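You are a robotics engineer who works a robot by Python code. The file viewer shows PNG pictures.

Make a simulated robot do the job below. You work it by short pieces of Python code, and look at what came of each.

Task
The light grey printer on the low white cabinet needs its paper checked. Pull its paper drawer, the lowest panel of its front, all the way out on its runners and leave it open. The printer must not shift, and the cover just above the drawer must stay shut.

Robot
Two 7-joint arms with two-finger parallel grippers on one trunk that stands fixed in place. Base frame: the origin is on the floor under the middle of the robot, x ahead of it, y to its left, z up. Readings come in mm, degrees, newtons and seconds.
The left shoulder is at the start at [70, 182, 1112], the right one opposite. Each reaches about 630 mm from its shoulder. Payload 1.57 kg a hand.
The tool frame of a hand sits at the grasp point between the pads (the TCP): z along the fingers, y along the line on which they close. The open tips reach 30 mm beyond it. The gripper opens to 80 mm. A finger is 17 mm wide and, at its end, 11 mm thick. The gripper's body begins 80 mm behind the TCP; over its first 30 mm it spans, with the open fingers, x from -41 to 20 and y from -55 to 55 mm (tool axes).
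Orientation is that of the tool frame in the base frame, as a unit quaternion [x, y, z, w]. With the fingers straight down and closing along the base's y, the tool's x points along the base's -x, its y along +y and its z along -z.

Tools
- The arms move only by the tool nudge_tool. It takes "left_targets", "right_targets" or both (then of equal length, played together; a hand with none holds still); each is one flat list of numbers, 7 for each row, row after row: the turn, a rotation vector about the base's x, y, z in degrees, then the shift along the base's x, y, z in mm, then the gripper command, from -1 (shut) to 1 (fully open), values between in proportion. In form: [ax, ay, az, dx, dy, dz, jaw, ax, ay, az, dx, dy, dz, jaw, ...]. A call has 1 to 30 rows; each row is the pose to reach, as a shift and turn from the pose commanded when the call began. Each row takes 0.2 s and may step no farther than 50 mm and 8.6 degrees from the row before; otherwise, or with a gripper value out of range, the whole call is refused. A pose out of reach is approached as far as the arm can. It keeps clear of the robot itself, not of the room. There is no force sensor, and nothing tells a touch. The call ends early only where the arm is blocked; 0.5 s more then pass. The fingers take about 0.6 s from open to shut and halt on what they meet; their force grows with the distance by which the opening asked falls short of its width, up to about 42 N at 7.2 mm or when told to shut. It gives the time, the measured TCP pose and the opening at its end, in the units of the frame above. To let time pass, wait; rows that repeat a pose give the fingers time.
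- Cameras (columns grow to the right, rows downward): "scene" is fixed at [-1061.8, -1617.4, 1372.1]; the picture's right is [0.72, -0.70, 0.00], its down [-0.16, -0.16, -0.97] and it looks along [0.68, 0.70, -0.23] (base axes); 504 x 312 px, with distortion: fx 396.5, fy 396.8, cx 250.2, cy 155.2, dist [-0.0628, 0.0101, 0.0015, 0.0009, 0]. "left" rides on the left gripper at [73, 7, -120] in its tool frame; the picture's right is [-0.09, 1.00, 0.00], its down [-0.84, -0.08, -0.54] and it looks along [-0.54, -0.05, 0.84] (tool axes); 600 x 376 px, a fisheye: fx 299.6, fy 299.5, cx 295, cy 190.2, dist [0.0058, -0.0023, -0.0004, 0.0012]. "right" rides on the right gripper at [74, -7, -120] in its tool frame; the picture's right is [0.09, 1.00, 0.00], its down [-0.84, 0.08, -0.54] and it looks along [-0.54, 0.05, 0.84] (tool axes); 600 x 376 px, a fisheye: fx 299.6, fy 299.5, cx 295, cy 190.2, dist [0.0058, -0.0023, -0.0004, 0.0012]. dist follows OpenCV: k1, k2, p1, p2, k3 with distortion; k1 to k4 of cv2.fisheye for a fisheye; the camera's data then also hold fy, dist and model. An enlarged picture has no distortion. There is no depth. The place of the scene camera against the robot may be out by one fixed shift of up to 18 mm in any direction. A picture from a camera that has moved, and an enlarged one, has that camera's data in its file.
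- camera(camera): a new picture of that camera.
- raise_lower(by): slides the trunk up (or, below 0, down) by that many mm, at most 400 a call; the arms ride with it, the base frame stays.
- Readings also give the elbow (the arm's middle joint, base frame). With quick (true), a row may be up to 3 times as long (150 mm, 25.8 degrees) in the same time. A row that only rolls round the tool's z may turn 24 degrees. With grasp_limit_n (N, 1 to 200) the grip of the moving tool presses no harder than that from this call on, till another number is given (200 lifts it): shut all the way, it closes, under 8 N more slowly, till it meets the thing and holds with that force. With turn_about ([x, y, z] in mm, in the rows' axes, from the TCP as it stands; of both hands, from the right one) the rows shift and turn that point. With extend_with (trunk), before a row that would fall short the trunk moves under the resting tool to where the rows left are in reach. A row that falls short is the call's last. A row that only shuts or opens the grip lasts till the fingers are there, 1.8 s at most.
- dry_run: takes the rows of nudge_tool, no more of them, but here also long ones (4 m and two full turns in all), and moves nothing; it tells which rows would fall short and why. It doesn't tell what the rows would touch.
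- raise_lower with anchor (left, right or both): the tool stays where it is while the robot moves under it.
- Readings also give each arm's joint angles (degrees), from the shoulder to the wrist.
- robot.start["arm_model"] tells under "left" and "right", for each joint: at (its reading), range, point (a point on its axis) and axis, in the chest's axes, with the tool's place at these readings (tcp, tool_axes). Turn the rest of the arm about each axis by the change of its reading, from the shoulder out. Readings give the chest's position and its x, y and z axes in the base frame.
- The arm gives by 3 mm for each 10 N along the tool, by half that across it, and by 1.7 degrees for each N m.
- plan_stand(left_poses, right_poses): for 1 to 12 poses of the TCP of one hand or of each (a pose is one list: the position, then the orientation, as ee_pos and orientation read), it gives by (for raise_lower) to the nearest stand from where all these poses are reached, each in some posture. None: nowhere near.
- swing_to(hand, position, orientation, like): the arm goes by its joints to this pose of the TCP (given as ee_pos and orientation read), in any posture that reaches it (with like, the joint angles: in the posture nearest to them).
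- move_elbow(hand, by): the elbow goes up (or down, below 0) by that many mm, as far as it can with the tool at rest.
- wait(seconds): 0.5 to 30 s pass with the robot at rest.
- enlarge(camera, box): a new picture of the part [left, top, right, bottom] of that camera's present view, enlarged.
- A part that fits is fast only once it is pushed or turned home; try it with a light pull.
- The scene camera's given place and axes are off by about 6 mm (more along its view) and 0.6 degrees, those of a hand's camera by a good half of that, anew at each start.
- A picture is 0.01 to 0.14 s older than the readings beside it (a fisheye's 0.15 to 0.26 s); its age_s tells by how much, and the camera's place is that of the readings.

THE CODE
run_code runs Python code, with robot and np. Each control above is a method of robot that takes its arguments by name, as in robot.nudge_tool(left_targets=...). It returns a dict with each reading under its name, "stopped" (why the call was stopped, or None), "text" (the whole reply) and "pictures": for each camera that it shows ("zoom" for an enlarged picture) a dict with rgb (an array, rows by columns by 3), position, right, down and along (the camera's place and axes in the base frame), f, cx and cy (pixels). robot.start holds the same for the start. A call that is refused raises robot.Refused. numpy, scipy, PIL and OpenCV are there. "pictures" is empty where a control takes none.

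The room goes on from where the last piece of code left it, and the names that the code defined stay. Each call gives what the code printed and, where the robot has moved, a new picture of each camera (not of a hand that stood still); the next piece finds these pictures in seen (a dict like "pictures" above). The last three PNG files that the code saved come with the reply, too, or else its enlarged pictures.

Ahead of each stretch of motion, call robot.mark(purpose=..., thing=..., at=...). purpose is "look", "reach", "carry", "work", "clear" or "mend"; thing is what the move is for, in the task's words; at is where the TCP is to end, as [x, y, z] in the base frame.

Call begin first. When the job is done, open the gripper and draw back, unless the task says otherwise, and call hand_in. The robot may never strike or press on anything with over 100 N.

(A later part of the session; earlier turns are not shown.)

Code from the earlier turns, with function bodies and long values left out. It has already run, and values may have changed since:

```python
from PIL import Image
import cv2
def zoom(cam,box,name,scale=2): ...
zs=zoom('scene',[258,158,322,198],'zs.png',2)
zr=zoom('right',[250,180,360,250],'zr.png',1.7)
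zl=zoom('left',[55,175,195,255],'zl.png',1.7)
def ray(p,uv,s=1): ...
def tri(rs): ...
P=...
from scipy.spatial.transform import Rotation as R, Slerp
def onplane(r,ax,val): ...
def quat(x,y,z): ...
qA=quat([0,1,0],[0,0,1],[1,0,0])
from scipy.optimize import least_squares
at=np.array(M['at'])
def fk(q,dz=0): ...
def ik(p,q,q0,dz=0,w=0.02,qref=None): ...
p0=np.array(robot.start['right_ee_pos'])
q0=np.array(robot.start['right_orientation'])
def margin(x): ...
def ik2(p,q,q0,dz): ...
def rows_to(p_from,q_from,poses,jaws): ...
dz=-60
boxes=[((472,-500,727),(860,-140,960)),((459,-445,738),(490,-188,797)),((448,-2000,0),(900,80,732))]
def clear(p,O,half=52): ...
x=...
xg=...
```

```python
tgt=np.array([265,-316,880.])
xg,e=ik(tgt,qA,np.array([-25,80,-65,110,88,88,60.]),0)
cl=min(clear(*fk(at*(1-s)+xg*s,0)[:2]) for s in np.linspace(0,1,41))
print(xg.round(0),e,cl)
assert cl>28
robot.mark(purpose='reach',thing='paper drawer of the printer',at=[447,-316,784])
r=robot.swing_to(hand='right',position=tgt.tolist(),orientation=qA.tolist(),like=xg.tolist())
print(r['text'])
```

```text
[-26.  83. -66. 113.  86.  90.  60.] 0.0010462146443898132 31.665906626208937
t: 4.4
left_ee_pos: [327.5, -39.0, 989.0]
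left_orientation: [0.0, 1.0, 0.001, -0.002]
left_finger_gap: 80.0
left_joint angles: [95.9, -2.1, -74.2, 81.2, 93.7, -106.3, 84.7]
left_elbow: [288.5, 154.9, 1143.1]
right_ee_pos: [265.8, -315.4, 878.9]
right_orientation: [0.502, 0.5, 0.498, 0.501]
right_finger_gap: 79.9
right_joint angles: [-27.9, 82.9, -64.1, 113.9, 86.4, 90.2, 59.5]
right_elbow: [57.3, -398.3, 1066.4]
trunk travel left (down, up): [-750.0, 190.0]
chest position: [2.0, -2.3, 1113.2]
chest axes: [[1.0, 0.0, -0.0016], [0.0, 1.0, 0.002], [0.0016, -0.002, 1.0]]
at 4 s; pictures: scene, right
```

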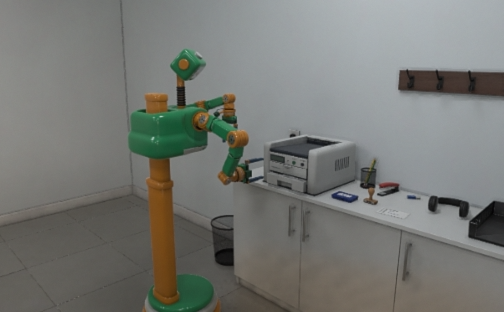

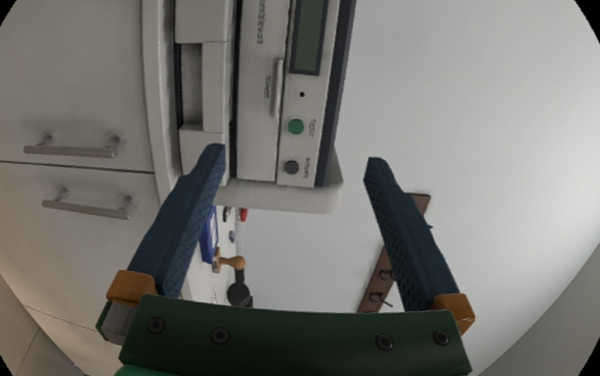

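```python
cur=r
z2=zoom('right',[150,25,270,145],'z2.png',1.7)
pc=np.array(cur['right_ee_pos']);qc=np.array(cur['right_orientation'])
poses=[([X,-316,Z],qA) for X,Z in ((290,850),(320,815),(355,792),(390,784),(420,784),(447,784),(400,784),(350,784),(300,784),(250,784),(200,784),(170,784),(140,784),(110,784))]
print(robot.dry_run(right_targets=rows_to(pc,qc,poses,[0]*len(poses)))['text'])
```

```text
3.83 times; it has an f, cx and cy of its own {'f': 1146.9, 'cx': 687.9, 'cy': 774.6, 'rgb': (600, 600, 3)}
every row is in reach
at 4 s; pictures: scene, z2.png
```

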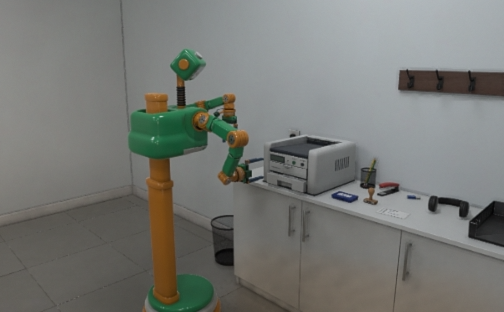

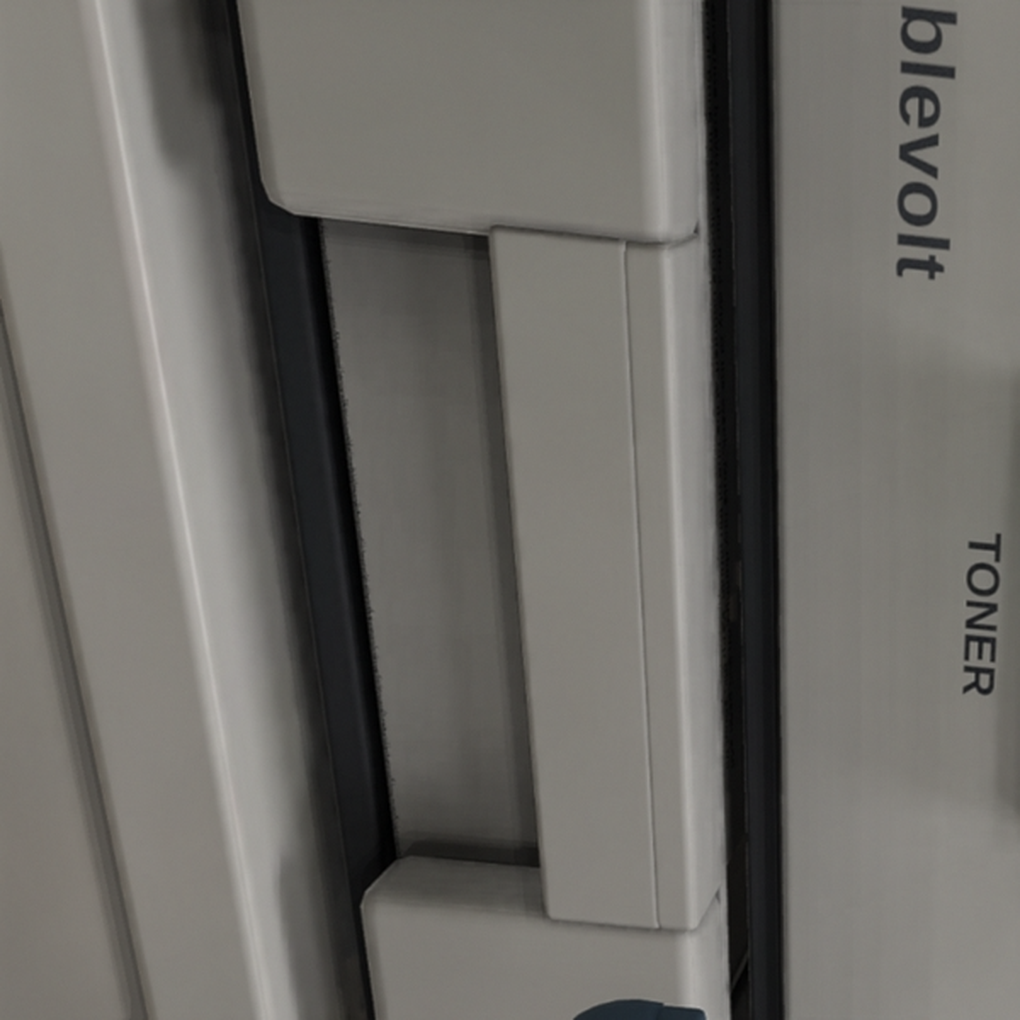

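```python
P2={'A':(547,918),'B':(491,227),'C':(696,930),'D':(667,243),'E':(719,890),'F':(697,230),'G':(362,903),'H':(266,197)}
for k,uv in P2.items():
    s_,r_,l_=P[k]
    x,e=tri([ray(zr,r_,1.7),ray(z2,uv,1.7)])
    x2,e2=tri([ray(zr,r_,1.7),ray(z2,uv,1.7),ray(zl,l_,1.7)])
    print(k,x,e,x2,e2)
```

```text
A [ 452.7 -368.8  781.7] [1.5, 1.5] [ 456.5 -368.2  777.6] [0.6, 4.3, 4.0]
B [ 454.  -268.6  781.1] [1.1, 1.1] [ 456.8 -266.9  777.7] [0.3, 3.6, 3.5]
C [ 453.2 -369.2  805.9] [1.0, 1.0] [ 456.6 -368.2  801.8] [0.4, 4.5, 4.7]
D [ 454.5 -268.5  805.1] [0.9, 0.9] [ 457.5 -266.4  801.2] [0.4, 4.3, 4.7]
E [ 473.3 -369.5  805.9] [1.3, 1.3] [ 477.5 -368.7  801.8] [0.3, 4.5, 4.3]
F [ 474.8 -267.9  805.2] [1.2, 1.2] [ 477.4 -266.1  801.9] [0.7, 3.9, 4.0]
G [ 453.1 -369.2  751.4] [1.6, 1.6] [ 457.  -368.7  747.1] [0.8, 4.2, 3.6]
H [ 455.  -267.8  750.3] [1.4, 1.4] [ 457.9 -266.1  746.5] [0.6, 3.8, 3.5]
at 4 s; pictures: none, as the robot has not moved
```

```python
def smooth(n): 
    s=np.linspace(0,1,n+1)[1:]; return s*s*(3-2*s)
pc=np.array([265,-316,880.]); 
B=np.array([pc,[295,-317,820],[340,-318,791],[400,-318,791]])
def bez(s): return (1-s)**3*B[0]+3*(1-s)**2*s*B[1]+3*(1-s)*s*s*B[2]+s**3*B[3]
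ss=smooth(9)
poses=[(bez(s),qA) for s in ss]
jaw=lambda w:w/40-1
robot.mark(purpose='reach',thing='paper drawer of the printer',at=[443,-318,791])
cur=robot.nudge_tool(right_targets=rows_to(pc,qA,poses,[jaw(80-36*min(1,s*1.3)) for s in ss]))
print(cur['text']); pc=B[3].copy()
z3=zoom('right',[200,20,400,220],'z3.png',1.7)
```

```text
t: 6.7
left_ee_pos: [327.5, -39.1, 989.0]
left_orientation: [0.0, 1.0, 0.001, -0.002]
left_finger_gap: 80.0
left_joint angles: [96.0, -2.2, -74.2, 81.4, 93.7, -106.3, 84.9]
left_elbow: [288.5, 154.9, 1143.1]
right_ee_pos: [400.3, -317.5, 791.0]
right_orientation: [0.5, 0.5, 0.501, 0.498]
right_finger_gap: 44.2
right_joint angles: [1.6, 52.5, -58.1, 71.4, 79.2, 58.5, 74.0]
right_elbow: [88.1, -345.9, 965.7]
right joints allow a turn about the tool's z of: [100.0, -250.0]
trunk travel left (down, up): [-750.0, 190.0]
chest position: [2.6, -2.2, 1113.2]
chest axes: [[1.0, 0.0, -0.002], [0.0, 1.0, 0.0018], [0.002, -0.0018, 1.0]]
2.56 times; it has an f, cx and cy of its own {'f': 766.6, 'cx': 283.4, 'cy': 516.4, 'rgb': (600, 600, 3)}
at 7 s; pictures: scene, right, z3.png
```

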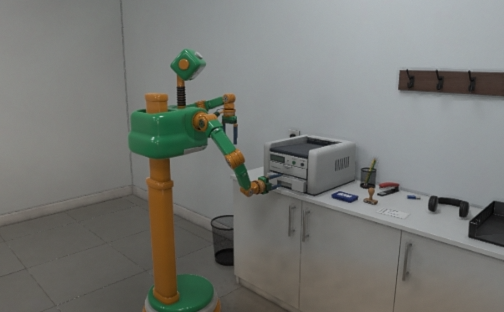

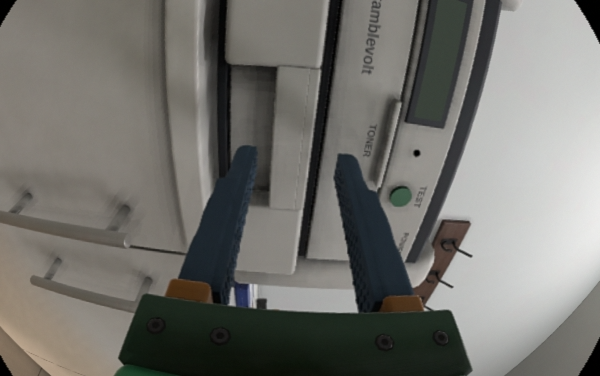

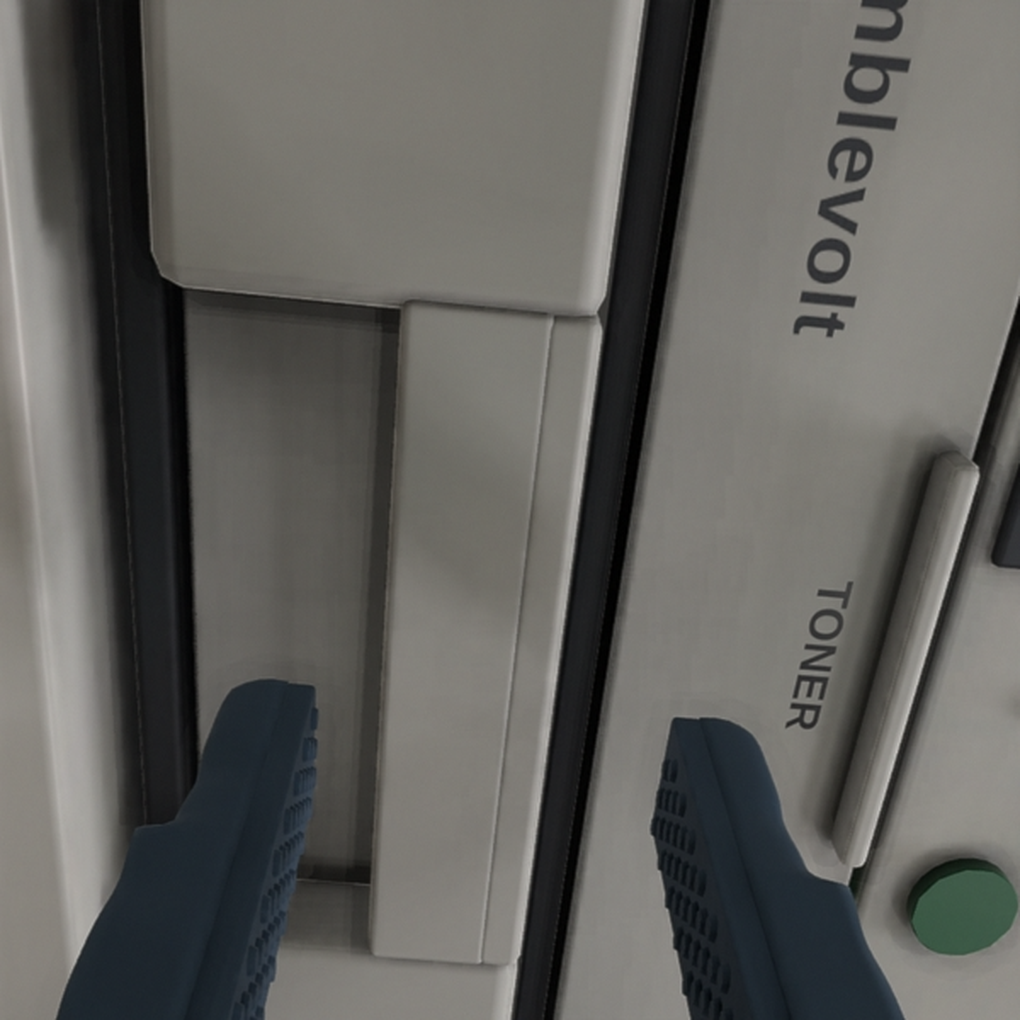

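```python
P3={'A':(371,957),'B':(402,303),'C':(516,965),'D':(600,318),'H':(156,268),'green':(964,911)}
views={'zs':(zs,2,'s'),'zr':(zr,1.7,'r'),'zl':(zl,1.7,'l'),'z2':(z2,1.7,'r'),'z3':(z3,1.7,'r')}
obs=[]
for k,(s_,r_,l_) in P.items():
    if s_: obs.append((k,'zs',s_))
    obs+= [(k,'zr',r_),(k,'zl',l_)]
obs+=[(k,'z2',uv) for k,uv in P2.items()]+[(k,'z3',uv) for k,uv in P3.items()]
names=list(P); X0=np.array([tri([ray(zr,P[k][1],1.7),ray(zl,P[k][2],1.7)])[0] for k in names])
def proj(p,X,s,d=np.zeros(6)):
    Rc=np.array([p['right'],p['down'],p['along']])
    c=Rc@(X-p['position'])-d[:3]; c=R.from_rotvec(np.radians(d[3:])).apply(c)
    return (np.array([p['f']*c[0]/c[2]+p['cx'],p['f']*c[1]/c[2]+p['cy']])+.5)*s-.5
tp=np.array(cur['right_ee_pos']); Rt=R.from_quat(cur['right_orientation']).as_matrix()
tipobs=[(tp+Rt@np.array([7,-22.1,30]),(314,686)),(tp+Rt@np.array([7,22.1,30]),(674,718))]
for X,uv in tipobs: print('tip',proj(z3,X,1.7),uv)
def res(v,usetips):
    D={'s':v[:6],'r':v[6:12],'l':v[12:18]}; Xs=v[18:].reshape(-1,3); o=[]
    for k,vn,uv in obs:
        p,s,c=views[vn]; o+=list((proj(p,Xs[names.index(k)],s,D[c])-uv)/4)
    if usetips:
        for X,uv in tipobs: o+=list((proj(z3,X,1.7,D['r'])-uv)/np.array([4,10]))
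    o+=list(D['s']/[10,10,12,.5,.5,.5])+list(D['r']/[2.5,2.5,3,.3,.3,.3])+list(D['l']/[2.5,2.5,3,.3,.3,.3])
    return np.array(o)
for ut in (0,1):
    sol=least_squares(res,np.r_[np.zeros(18),X0.ravel()],args=(ut,))
    print(ut,'cost',sol.cost,sol.x[:18].reshape(3,6))
    for k,X in zip(names,sol.x[18:].reshape(-1,3)): print('  ',k,X)
Dcal={'s':sol.x[:6],'r':sol.x[6:12],'l':sol.x[12:18]}
```

```text
tip [309.1 655.6] (314, 686)
tip [660.1 685.9] (674, 718)
0 cost 17.514237652431756 [[ 2.3 -1.9  0.8 -0.1 -0.   0. ]
 [-1.6 -4.8  0.1  0.4  0.4  0.9]
 [-1.5  0.6 -2.3  0.1  0.2  0. ]]
   A [ 458.  -372.4  774.6]
   B [ 458.2 -270.3  773.3]
   C [ 458.6 -372.3  799. ]
   D [ 458.3 -269.6  797.9]
   E [ 479.1 -372.4  799.2]
   F [ 478.7 -269.1  798.2]
   G [ 459.  -373.2  743.5]
   H [ 459.6 -269.8  742.1]
   LED [ 479.1 -325.2  883.3]
   green [ 477.  -365.4  880.2]
1 cost 19.731113452780516 [[ 1.8 -1.6  3.4 -0.1 -0.   0. ]
 [ 0.5 -5.  -0.1  0.5  0.5  0.8]
 [-1.9  0.6 -2.3  0.   0.3  0. ]]
   A [ 456.9 -371.5  776.3]
   B [ 457.  -269.8  775.2]
   C [ 457.5 -371.4  800.5]
   D [ 457.1 -269.1  799.6]
   E [ 477.9 -371.5  800.8]
   F [ 477.4 -268.6  800. ]
   G [ 457.9 -372.3  745.3]
   H [ 458.3 -269.2  744.1]
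   LED [ 477.8 -324.3  884.6]
   green [ 475.9 -364.5  881.3]
at 7 s; pictures: none, as the robot has not moved
```

```python
ref_l=robot.enlarge(camera='left',box=[10,160,250,320])['pictures']['zoom']
ref_s=robot.enlarge(camera='scene',box=[250,125,370,205])['pictures']['zoom']
robot.mark(purpose='reach',thing='paper drawer of the printer',at=[443,-320,788])
poses=[([408,-319,789],qA),([422,-320,788],qA),([436,-320,788],qA),([443,-320,788],qA),([443,-320,788],qA)]
cur=robot.nudge_tool(right_targets=rows_to(pc,qA,poses,[jaw(44)]*4+[-1]),grasp_limit_n=20)
pc=np.array([443,-320,788.])
print(cur['text'])
z4=zoom('right',[200,60,400,260],'z4.png',1.5)
```

```text
t: 9.4
left_ee_pos: [325.6, -38.6, 989.6]
left_orientation: [0.0, 1.0, 0.001, -0.002]
left_finger_gap: 80.0
left_joint angles: [95.9, -2.3, -74.3, 81.0, 93.6, -106.2, 84.7]
left_elbow: [288.5, 154.9, 1143.1]
right_ee_pos: [442.4, -320.8, 789.0]
right_orientation: [0.498, 0.499, 0.502, 0.501]
right_finger_gap: 25.9
right_joint angles: [11.8, 45.7, -59.2, 57.9, 74.3, 53.0, 80.9]
right_elbow: [112.9, -324.3, 954.0]
right joints allow a turn about the tool's z of: [90.0, -260.0]
trunk travel left (down, up): [-750.0, 190.0]
chest position: [-0.4, -1.1, 1112.8]
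chest axes: [[1.0, 0.0, -0.0005], [0.0, 1.0, 0.0003], [0.0005, -0.0003, 1.0]]
2.70 times; it has an f, cx and cy of its own {'f': 808.1, 'cx': 283.6, 'cy': 395.8, 'rgb': (600, 600, 3)}
at 9 s; pictures: scene, right, z4.png
```

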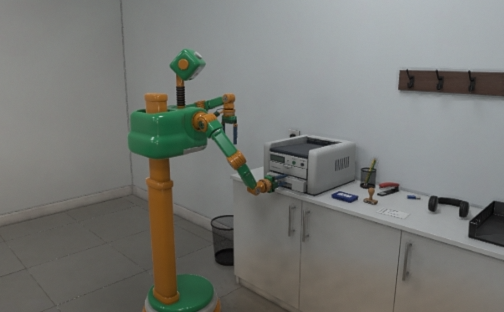

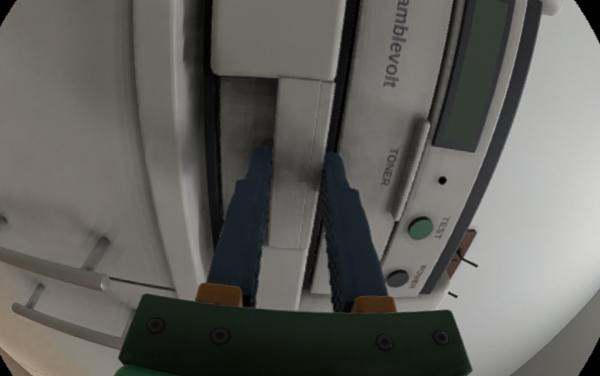

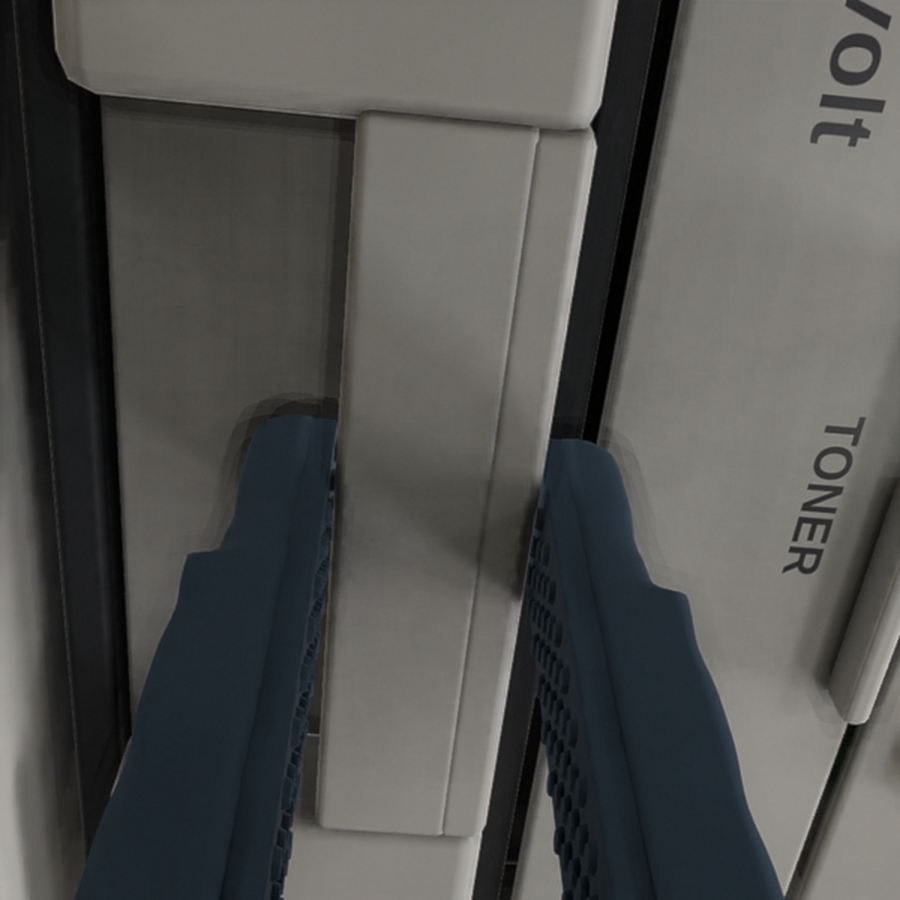

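```python
z5=zoom('right',[255,140,345,230],'z5.png',1.6)
zs5=zoom('scene',[250,160,314,200],'zs5.png',2)
P4={'A':(317,826),'B':(356,114),'C':(484,836),'D':(596,132)}
for k,uv in P4.items():
    print(k,proj(z4,sol.x[18:].reshape(-1,3)[names.index(k)],1.5,Dcal['r']),uv)
```

```text
6.55 times; it has an f, cx and cy of its own {'f': 1963.4, 'cx': 266.1, 'cy': 334.9, 'rgb': (600, 600, 3)}
7.81 times; it has an f, cx and cy of its own {'f': 3095.8, 'cx': 3.2, 'cy': -37.4, 'rgb': (313, 504, 3)}
A [314.4 832.1] (317, 826)
B [353.7 120.1] (356, 114)
C [475.6 841.7] (484, 836)
D [588.2 138.5] (596, 132)
at 9 s; pictures: z5.png, zs5.png
```

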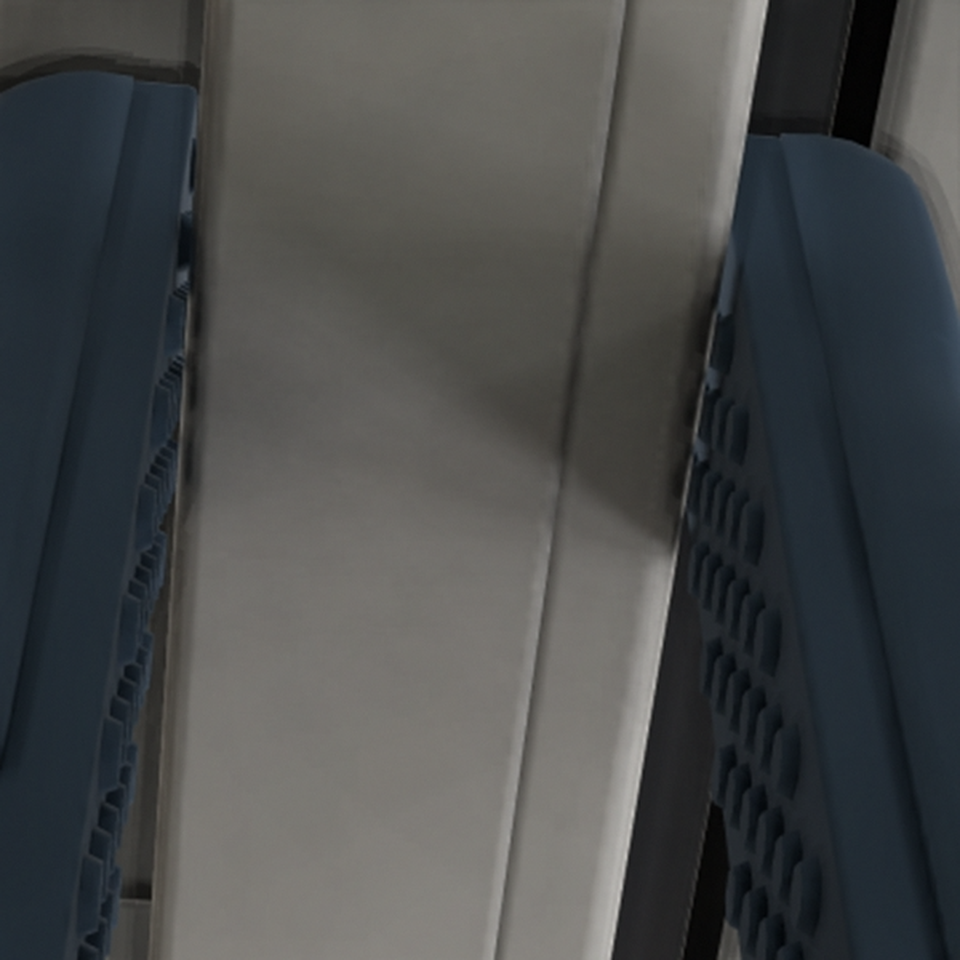

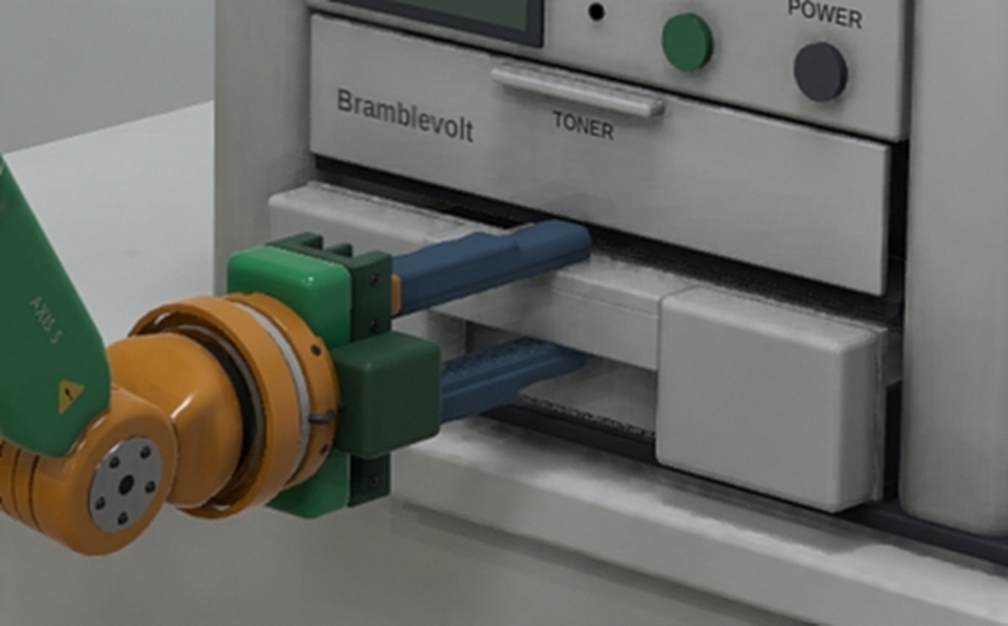

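```python
robot.mark(purpose='work',thing='paper drawer of the printer',at=[323,-320,790])
ds=[2,6,13,23,36,50,64,78,92,104,113,118,120]
poses=[([443-d,-320,790],qA) for d in ds]
cur=robot.nudge_tool(right_targets=rows_to(pc,qA,poses,[-1]*len(poses)))
pc=np.array(poses[-1][0],float)
print(cur['text'])
z6=zoom('right',[200,60,400,260],'z6.png',1.5)
zs6=zoom('scene',[230,140,340,210],'zs6.png',2)
zl6=zoom('left',[20,60,260,300],'zl6.png',1.5)
```

```text
t: 12.3
left_ee_pos: [327.6, -40.3, 989.2]
left_orientation: [0.0, 1.0, 0.001, -0.002]
left_finger_gap: 80.0
left_joint angles: [96.1, -2.3, -74.1, 81.4, 93.8, -106.4, 85.1]
left_elbow: [285.5, 151.5, 1140.0]
right_ee_pos: [323.6, -320.3, 788.7]
right_orientation: [0.499, 0.5, 0.5, 0.5]
right_finger_gap: 25.8
right_joint angles: [-11.9, 57.9, -60.2, 78.9, 79.5, 72.4, 72.2]
right_elbow: [51.5, -356.4, 981.1]
right joints allow a turn about the tool's z of: [100.0, -250.0]
trunk travel left (down, up): [-750.0, 190.0]
chest position: [3.3, -2.1, 1112.4]
chest axes: [[1.0, 0.0001, -0.0037], [-0.0001, 1.0, 0.0018], [0.0037, -0.0018, 1.0]]
2.70 times; it has an f, cx and cy of its own {'f': 808.1, 'cx': 283.6, 'cy': 395.8, 'rgb': (600, 600, 3)}
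4.45 times; it has an f, cx and cy of its own {'f': 1766.4, 'cx': 96.3, 'cy': 67.9, 'rgb': (313, 504, 3)}
1.51 times; it has an f, cx and cy of its own {'f': 452.8, 'cx': 653.0, 'cy': 328.1, 'rgb': (600, 600, 3)}
at 12 s; pictures: scene, right, z6.png, zs6.png, zl6.png
```

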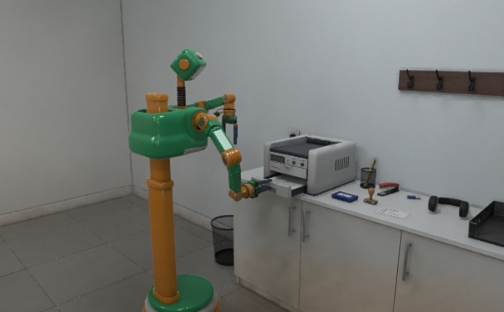

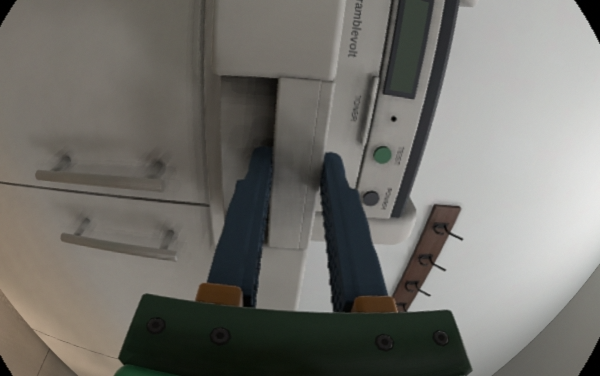

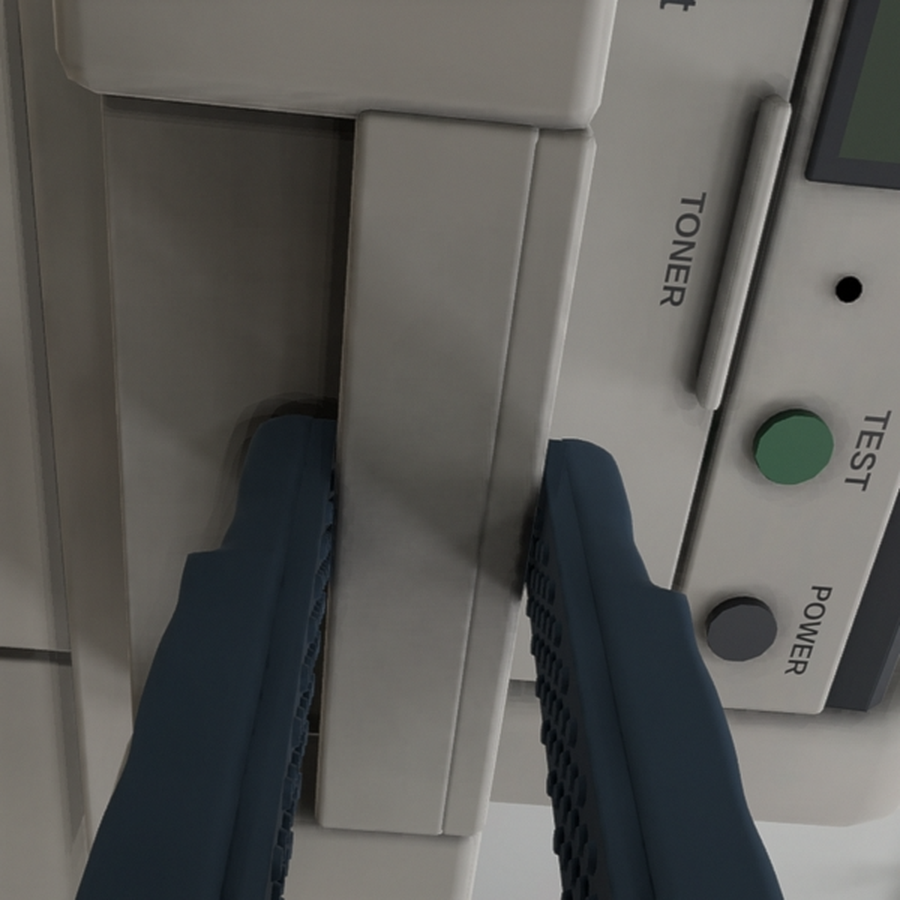

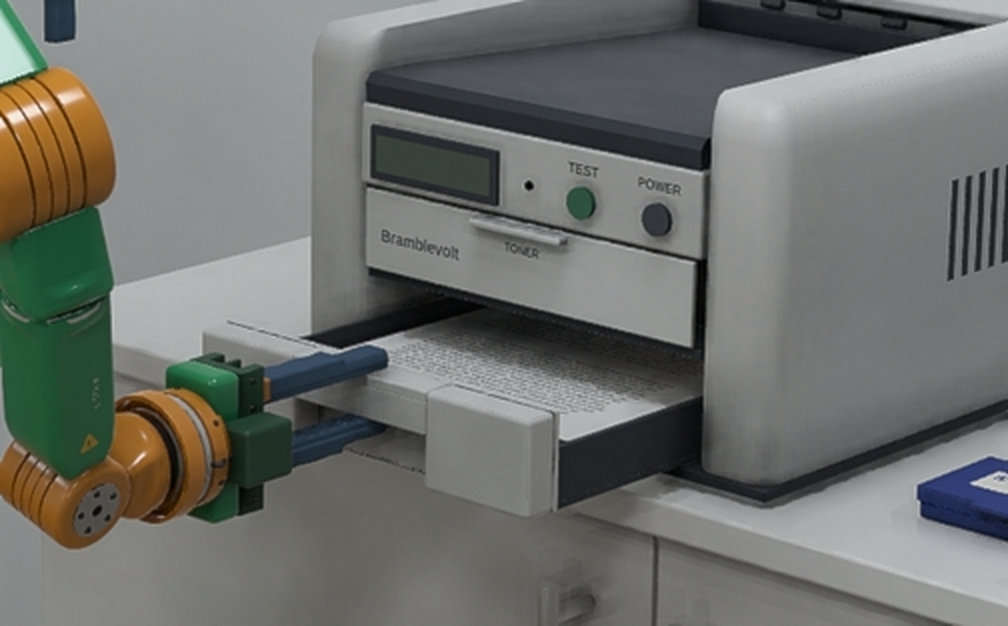

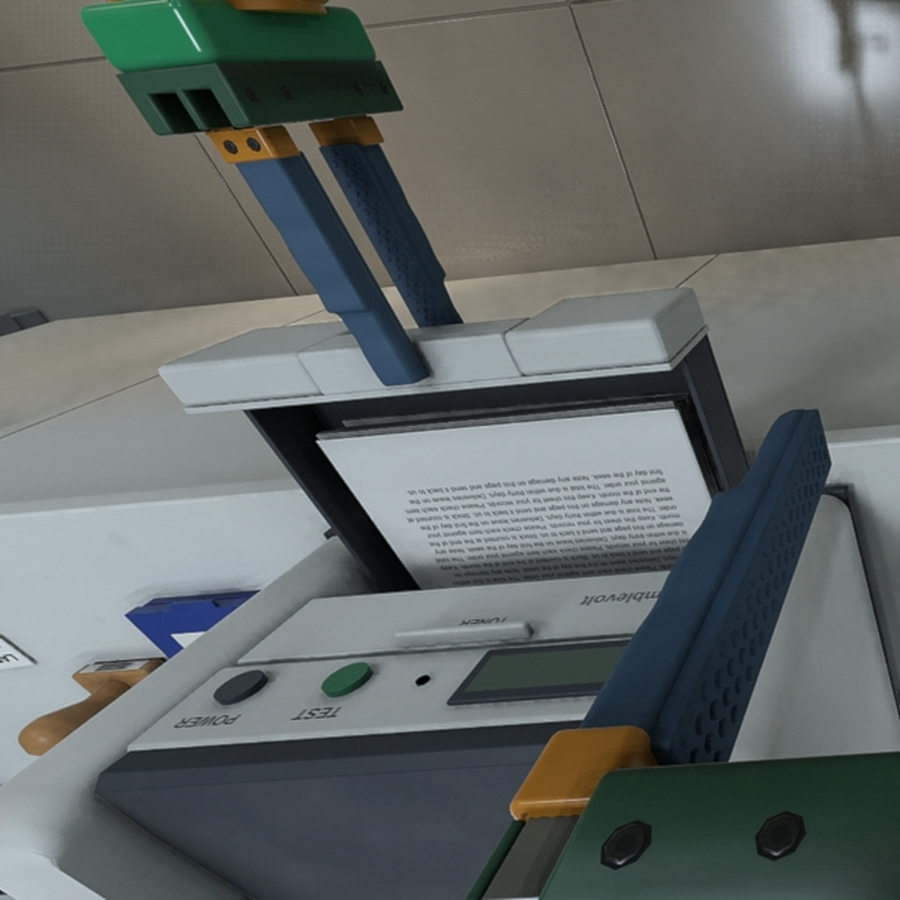

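```python
def gray(p): return cv2.cvtColor(p['rgb'],cv2.COLOR_RGB2GRAY).astype(np.float32)
def shift(pa,pb,box,m=40):
    l,t,r_,b_=box; A=gray(pa); Bm=gray(pb)
    L=max(0,l-m);T=max(0,t-m)
    S=cv2.matchTemplate(Bm[T:b_+m,L:r_+m],A[t:b_,l:r_],cv2.TM_CCOEFF_NORMED)
    _,v,_,(x,y)=cv2.minMaxLoc(S)
    def sub(a,b,c): 
        d=a-2*b+c; return 0 if d==0 else 0.5*(a-c)/d
    fx=sub(*S[y,x-1:x+2]) if 0<x<S.shape[1]-1 else 0; fy=sub(*S[y-1:y+2,x]) if 0<y<S.shape[0]-1 else 0
    return round(float(x+fx+L-l),2),round(float(y+fy+T-t),2),round(v,2)
def checks():
    zz=robot.enlarge(camera='right',box=[200,60,400,260])['pictures']['zoom']
    sc=robot.enlarge(camera='scene',box=[250,125,370,205])['pictures']['zoom']
    return shift(z4,zz,(222,530,308,570),60),shift(ref_s,sc,(335,110,420,190),10),shift(ref_s,sc,(165,120,240,165),10),zz
print('now',checks()[:3])
robot.mark(purpose='work',thing='paper drawer of the printer',at=[240,-320,789])
for i in range(4):
    x0=pc[0]
    poses=[([x0-d,-320,789],qA) for d in (10,20)]
    cur=robot.nudge_tool(right_targets=rows_to(pc,qA,poses,[-1,-1]),grasp_limit_n=9)
    pc=np.array(poses[-1][0],float)
    sl_,pv,pb_,zz=checks()
    lag=cur['right_ee_pos'][0]-pc[0]
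    print(cur['t'],pc,cur['right_ee_pos'],cur['right_finger_gap'],'lag',round(lag,1),'slip',sl_,'printer',pv,pb_,cur['stopped'],cur['chest position'],cur['chest axes'][2])
    if lag>2.2 or abs(sl_[1])>3 or sl_[2]<0.7 or abs(pv[0])>0.7 or cur['stopped']: break
Image.fromarray(zz['rgb']).resize((900,900),Image.LANCZOS).save('z7.png')
zs7=zoom('scene',[220,140,340,215],'zs7.png',2)
zl7=zoom('left',[20,30,270,280],'zl7.png',1.5)
```

```text
now ((-0.1, -0.35, 0.96), (-0.0, -0.0, 1.0), (-0.02, -0.01, 1.0))
13.1 [ 303. -320.  789.] [303.7, -320.2, 789.0] 25.9 lag 0.7 slip (-0.22, -0.24, 0.97) printer (-0.0, -0.0, 1.0) (-0.03, -0.0, 1.0) None [3.5, -2.2, 1112.8] [0.0027, -0.0019, 1.0]
13.8 [ 283. -320.  789.] [284.0, -321.0, 790.3] 25.9 lag 1.0 slip (-0.05, -0.25, 0.97) printer (-0.0, 0.0, 1.0) (-0.03, 0.0, 1.0) None [3.0, -2.3, 1112.9] [0.0022, -0.002, 1.0]
14.6 [ 263. -320.  789.] [264.5, -319.8, 788.7] 25.9 lag 1.5 slip (-0.08, -0.26, 0.97) printer (-0.0, -0.0, 1.0) (-0.04, 0.01, 1.0) None [1.8, -1.8, 1112.5] [0.002, -0.0021, 1.0]
15.4 [ 243. -320.  789.] [242.0, -319.8, 789.0] 25.9 lag -1.0 slip (-0.08, -0.42, 0.95) printer (-0.0, -0.0, 1.0) (-0.04, 0.0, 1.0) None [1.8, -1.9, 1112.5] [0.002, -0.0022, 1.0]
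4.16 times; it has an f, cx and cy of its own {'f': 1648.0, 'cx': 127.3, 'cy': 63.4, 'rgb': (313, 504, 3)}
1.38 times; it has an f, cx and cy of its own {'f': 414.5, 'cx': 634.6, 'cy': 392.5, 'rgb': (600, 600, 3)}
at 15 s; pictures: scene, right, z7.png, zs7.png, zl7.png
```

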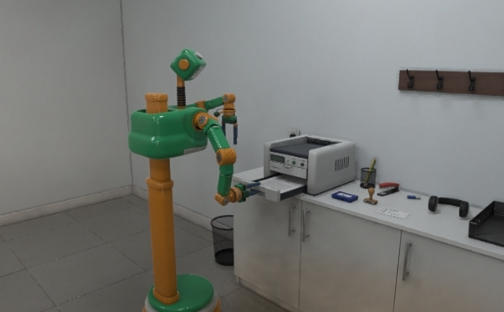

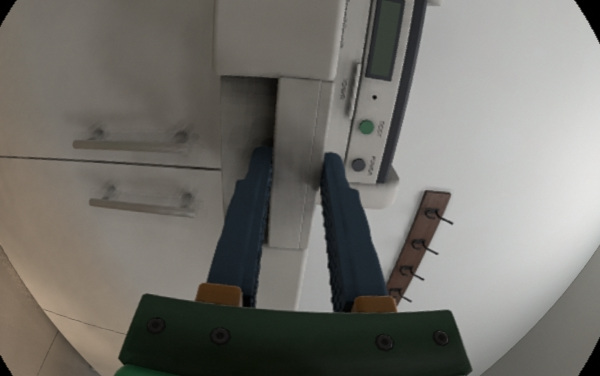

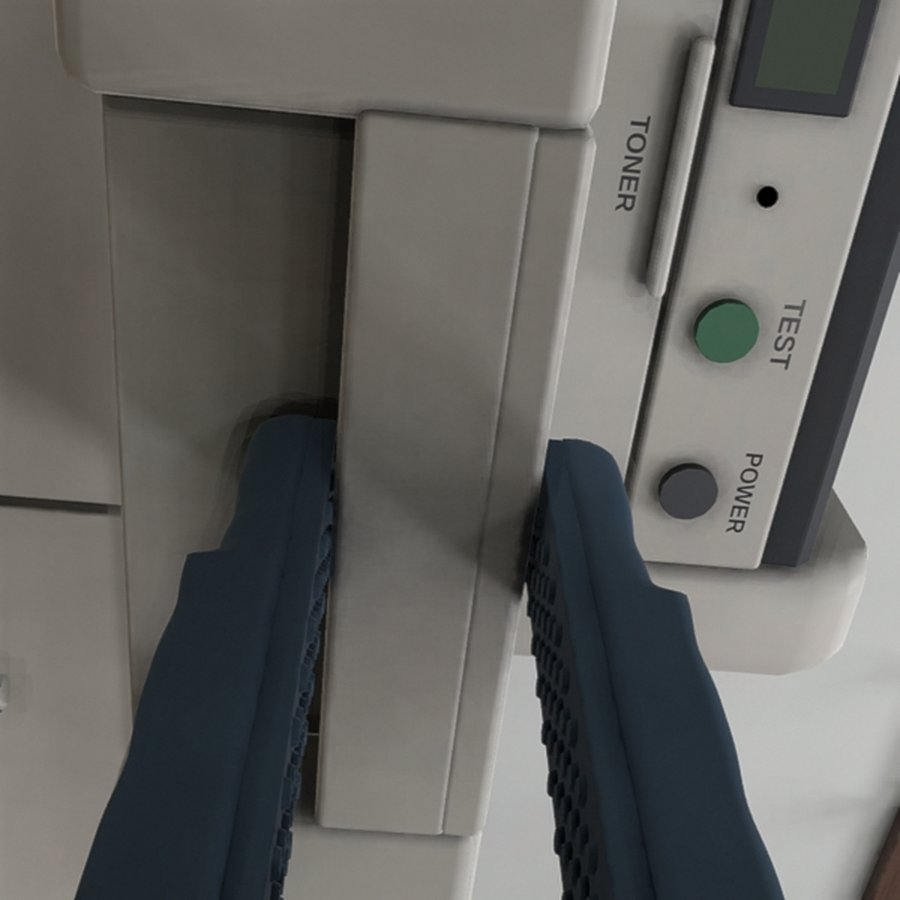

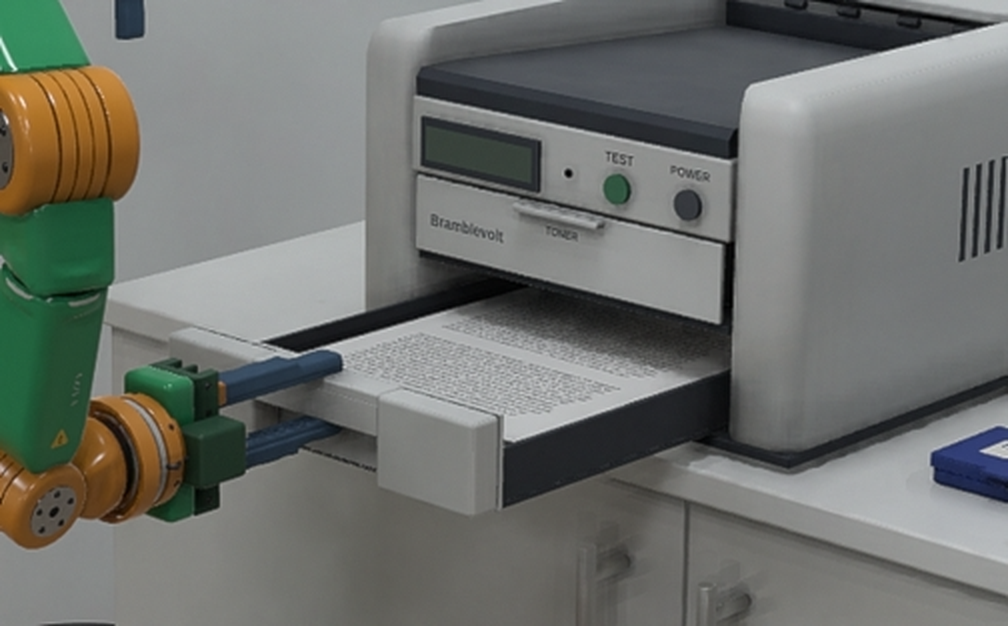

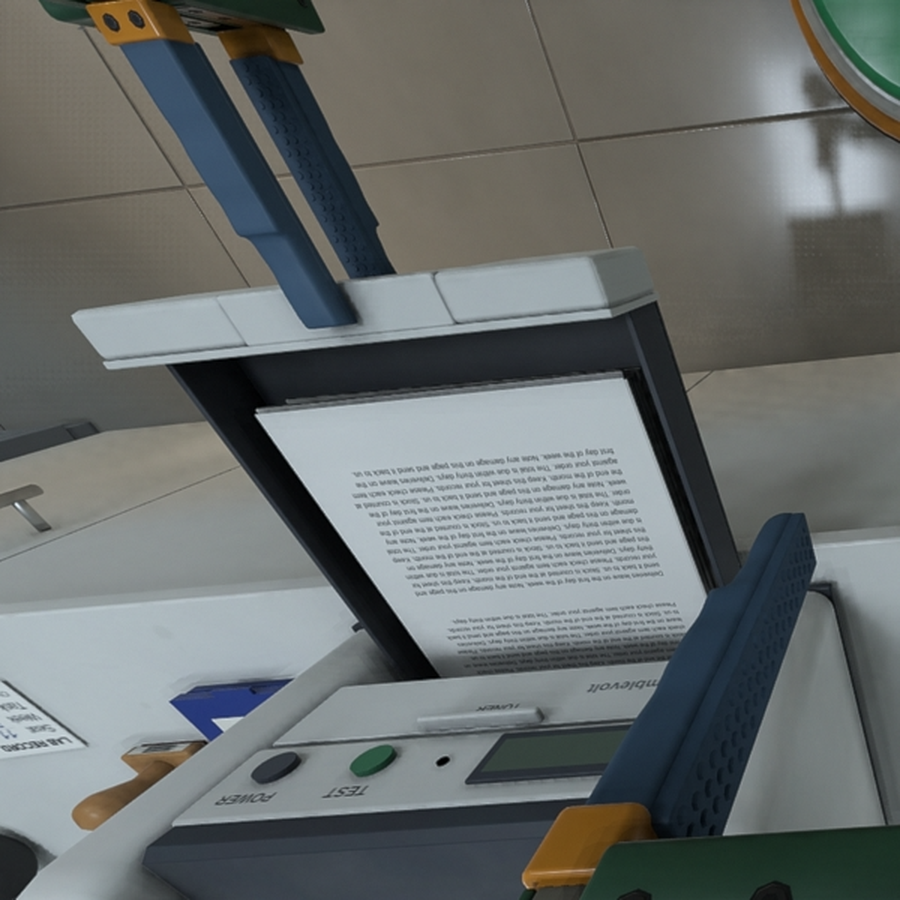

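```python
robot.mark(purpose='work',thing='paper drawer of the printer',at=[180,-320,789])
for i in range(5):
    x0=pc[0]
    poses=[([x0-d,-320,789],qA) for d in (8,16)]
    cur=robot.nudge_tool(right_targets=rows_to(pc,qA,poses,[-1,-1]),grasp_limit_n=9)
    pc=np.array(poses[-1][0],float)
    sl_,pv,pb_,zz=checks()
    lag=cur['right_ee_pos'][0]-pc[0]
    print(cur['t'],pc,cur['right_ee_pos'],cur['right_finger_gap'],'lag',round(lag,1),'slip',sl_,'printer',pv,pb_,cur['stopped'],cur['chest position'],cur['chest axes'][2],cur['right_joint angles'])
    if lag>2.5 or abs(sl_[1])>3 or sl_[2]<0.7 or abs(pv[0])>0.7 or cur['stopped']: break
Image.fromarray(zz['rgb']).resize((900,900),Image.LANCZOS).save('z8.png')
zs8=zoom('scene',[220,140,340,215],'zs8.png',2)
zl8=zoom('left',[20,30,270,280],'zl8.png',1.5)
```

```text
16.3 [ 227. -320.  789.] [226.8, -319.8, 788.4] 25.9 lag -0.2 slip (-0.11, -0.43, 0.95) printer (-0.0, -0.0, 1.0) (-0.04, 0.01, 1.0) None [2.1, -1.3, 1112.5] [0.0023, -0.0016, 1.0] [-26.9, 57.6, -62.8, 77.5, 75.2, 89.4, 73.5]
17.1 [ 211. -320.  789.] [211.3, -318.6, 788.8] 25.9 lag 0.3 slip (-0.07, -0.66, 0.96) printer (-0.0, -0.0, 1.0) (-0.04, 0.01, 1.0) None [2.0, -2.3, 1112.5] [0.0022, -0.0026, 1.0] [-29.3, 56.9, -63.2, 76.7, 74.5, 92.1, 73.5]
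17.9 [ 195. -320.  789.] [196.9, -319.4, 789.4] 25.9 lag 1.9 slip (-0.06, -0.84, 0.97) printer (-0.0, -0.0, 1.0) (-0.04, 0.01, 1.0) None [1.9, -2.0, 1112.0] [0.0021, -0.0023, 1.0] [-29.2, 56.5, -66.9, 74.9, 75.2, 96.0, 73.9]
18.6 [ 179. -320.  789.] [179.8, -320.2, 789.3] 25.9 lag 0.8 slip (-0.06, -0.79, 0.97) printer (-0.0, -0.0, 1.0) (-0.04, 0.01, 1.0) None [1.6, -1.9, 1112.0] [0.0019, -0.0022, 1.0] [-31.1, 55.2, -67.3, 72.6, 74.4, 98.7, 74.8]
19.4 [ 163. -320.  789.] [163.9, -320.4, 790.1] 25.9 lag 0.9 slip (-0.04, -0.75, 0.97) printer (-0.0, -0.0, 1.0) (-0.03, 0.01, 1.0) None [1.7, -2.1, 1112.0] [0.0019, -0.0024, 1.0] [-33.1, 53.7, -67.7, 70.0, 73.7, 101.4, 75.7]
4.16 times; it has an f, cx and cy of its own {'f': 1648.0, 'cx': 127.3, 'cy': 63.4, 'rgb': (313, 504, 3)}
1.38 times; it has an f, cx and cy of its own {'f': 414.5, 'cx': 634.6, 'cy': 392.5, 'rgb': (600, 600, 3)}
at 19 s; pictures: scene, right, z8.png, zs8.png, zl8.png
```

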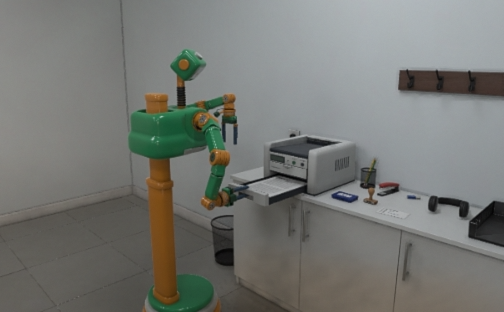

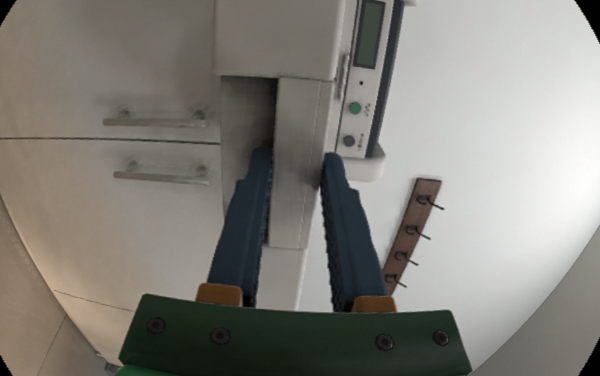

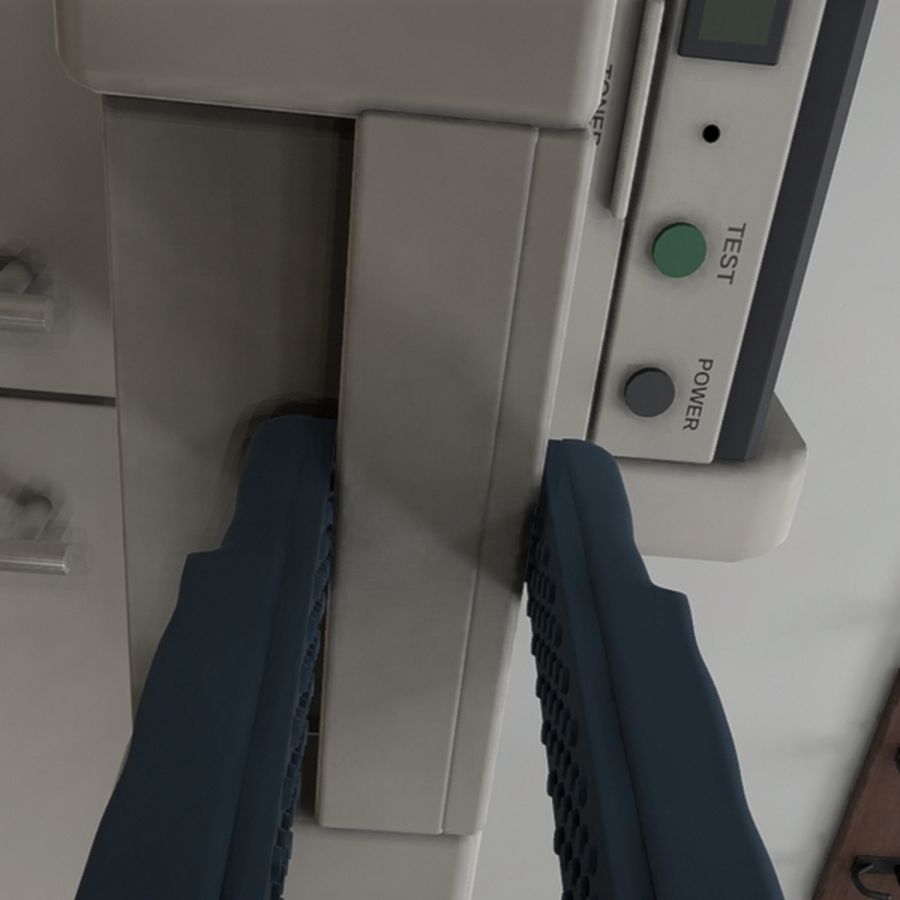

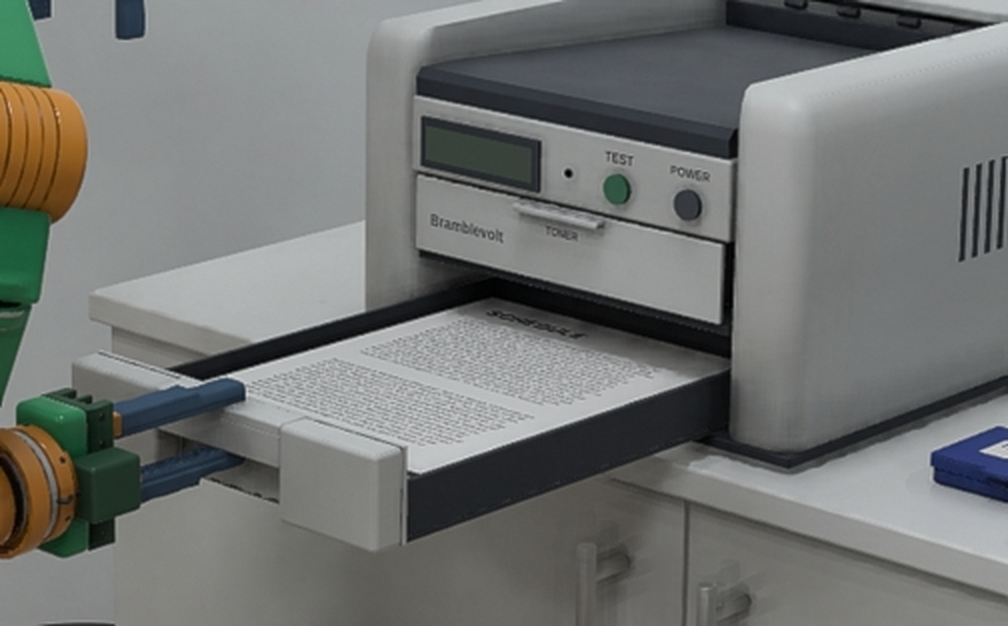

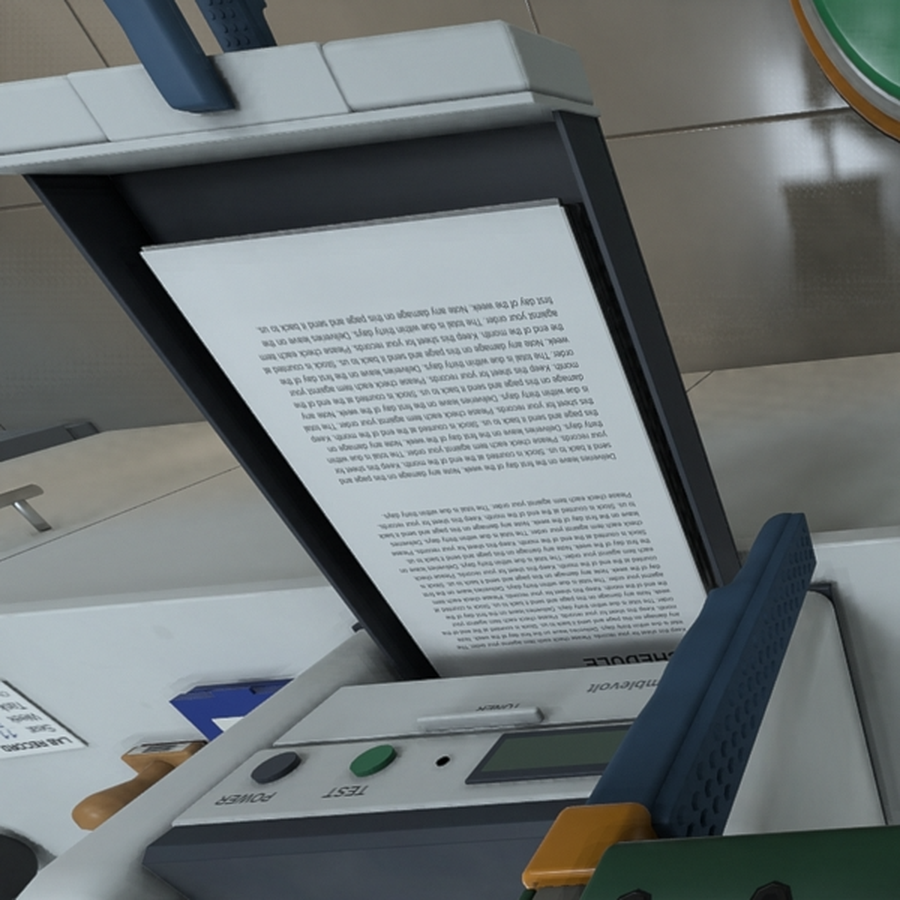

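```python
zs9=zoom('scene',[262,168,314,200],'zs9.png',2)
def rayc(p,uv,s,d):
    Rc=np.array([p['right'],p['down'],p['along']])
    u=(uv[0]+0.5)/s-0.5; v=(uv[1]+0.5)/s-0.5
    c=np.array([(u-p['cx'])/p['f'],(v-p['cy'])/p['f'],1]); c=R.from_rotvec(np.radians(d[3:])).inv().apply(c)
    dd=Rc.T@c
    return p['position']+Rc.T@d[:3],dd/np.linalg.norm(dd)
print('right wall top front',tri([rayc(zs8,(409,481),2,Dcal['s']),rayc(zl8,(25,176),1.5,Dcal['l'])]))
print('left wall top front outer',onplane(rayc(zl8,(597,117),1.5,Dcal['l']),0,202))
for z in (780,785,790):
    print(z,'back-left corner',onplane(rayc(zs8,(497,279),2,Dcal['s']),2,z),'right wall at entry',onplane(rayc(zs8,(729,372),2,Dcal['s']),2,z))
poses=[([X,-320,789],qA) for X in (150,135,120,100,80,60)]
print(robot.dry_run(right_targets=rows_to(pc,qA,poses,[-1]*len(poses)))['text'])
```

```text
9.68 times; it has an f, cx and cy of its own {'f': 3840.0, 'cx': -114.7, 'cy': -122.6, 'rgb': (313, 504, 3)}
right wall top front (array([ 208.9, -443.8,  778.9]), [2.0, 2.0])
left wall top front outer [ 202.  -228.5  680.2]
780 back-left corner [ 546.9 -206.3  780. ] right wall at entry [ 490.1 -444.7  780. ]
785 back-left corner [ 533.4 -218.1  785. ] right wall at entry [ 477.  -454.6  785. ]
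790 back-left corner [ 519.9 -230.   790. ] right wall at entry [ 464.  -464.5  790. ]
every row is in reach
at 19 s; pictures: scene, zs9.png
```

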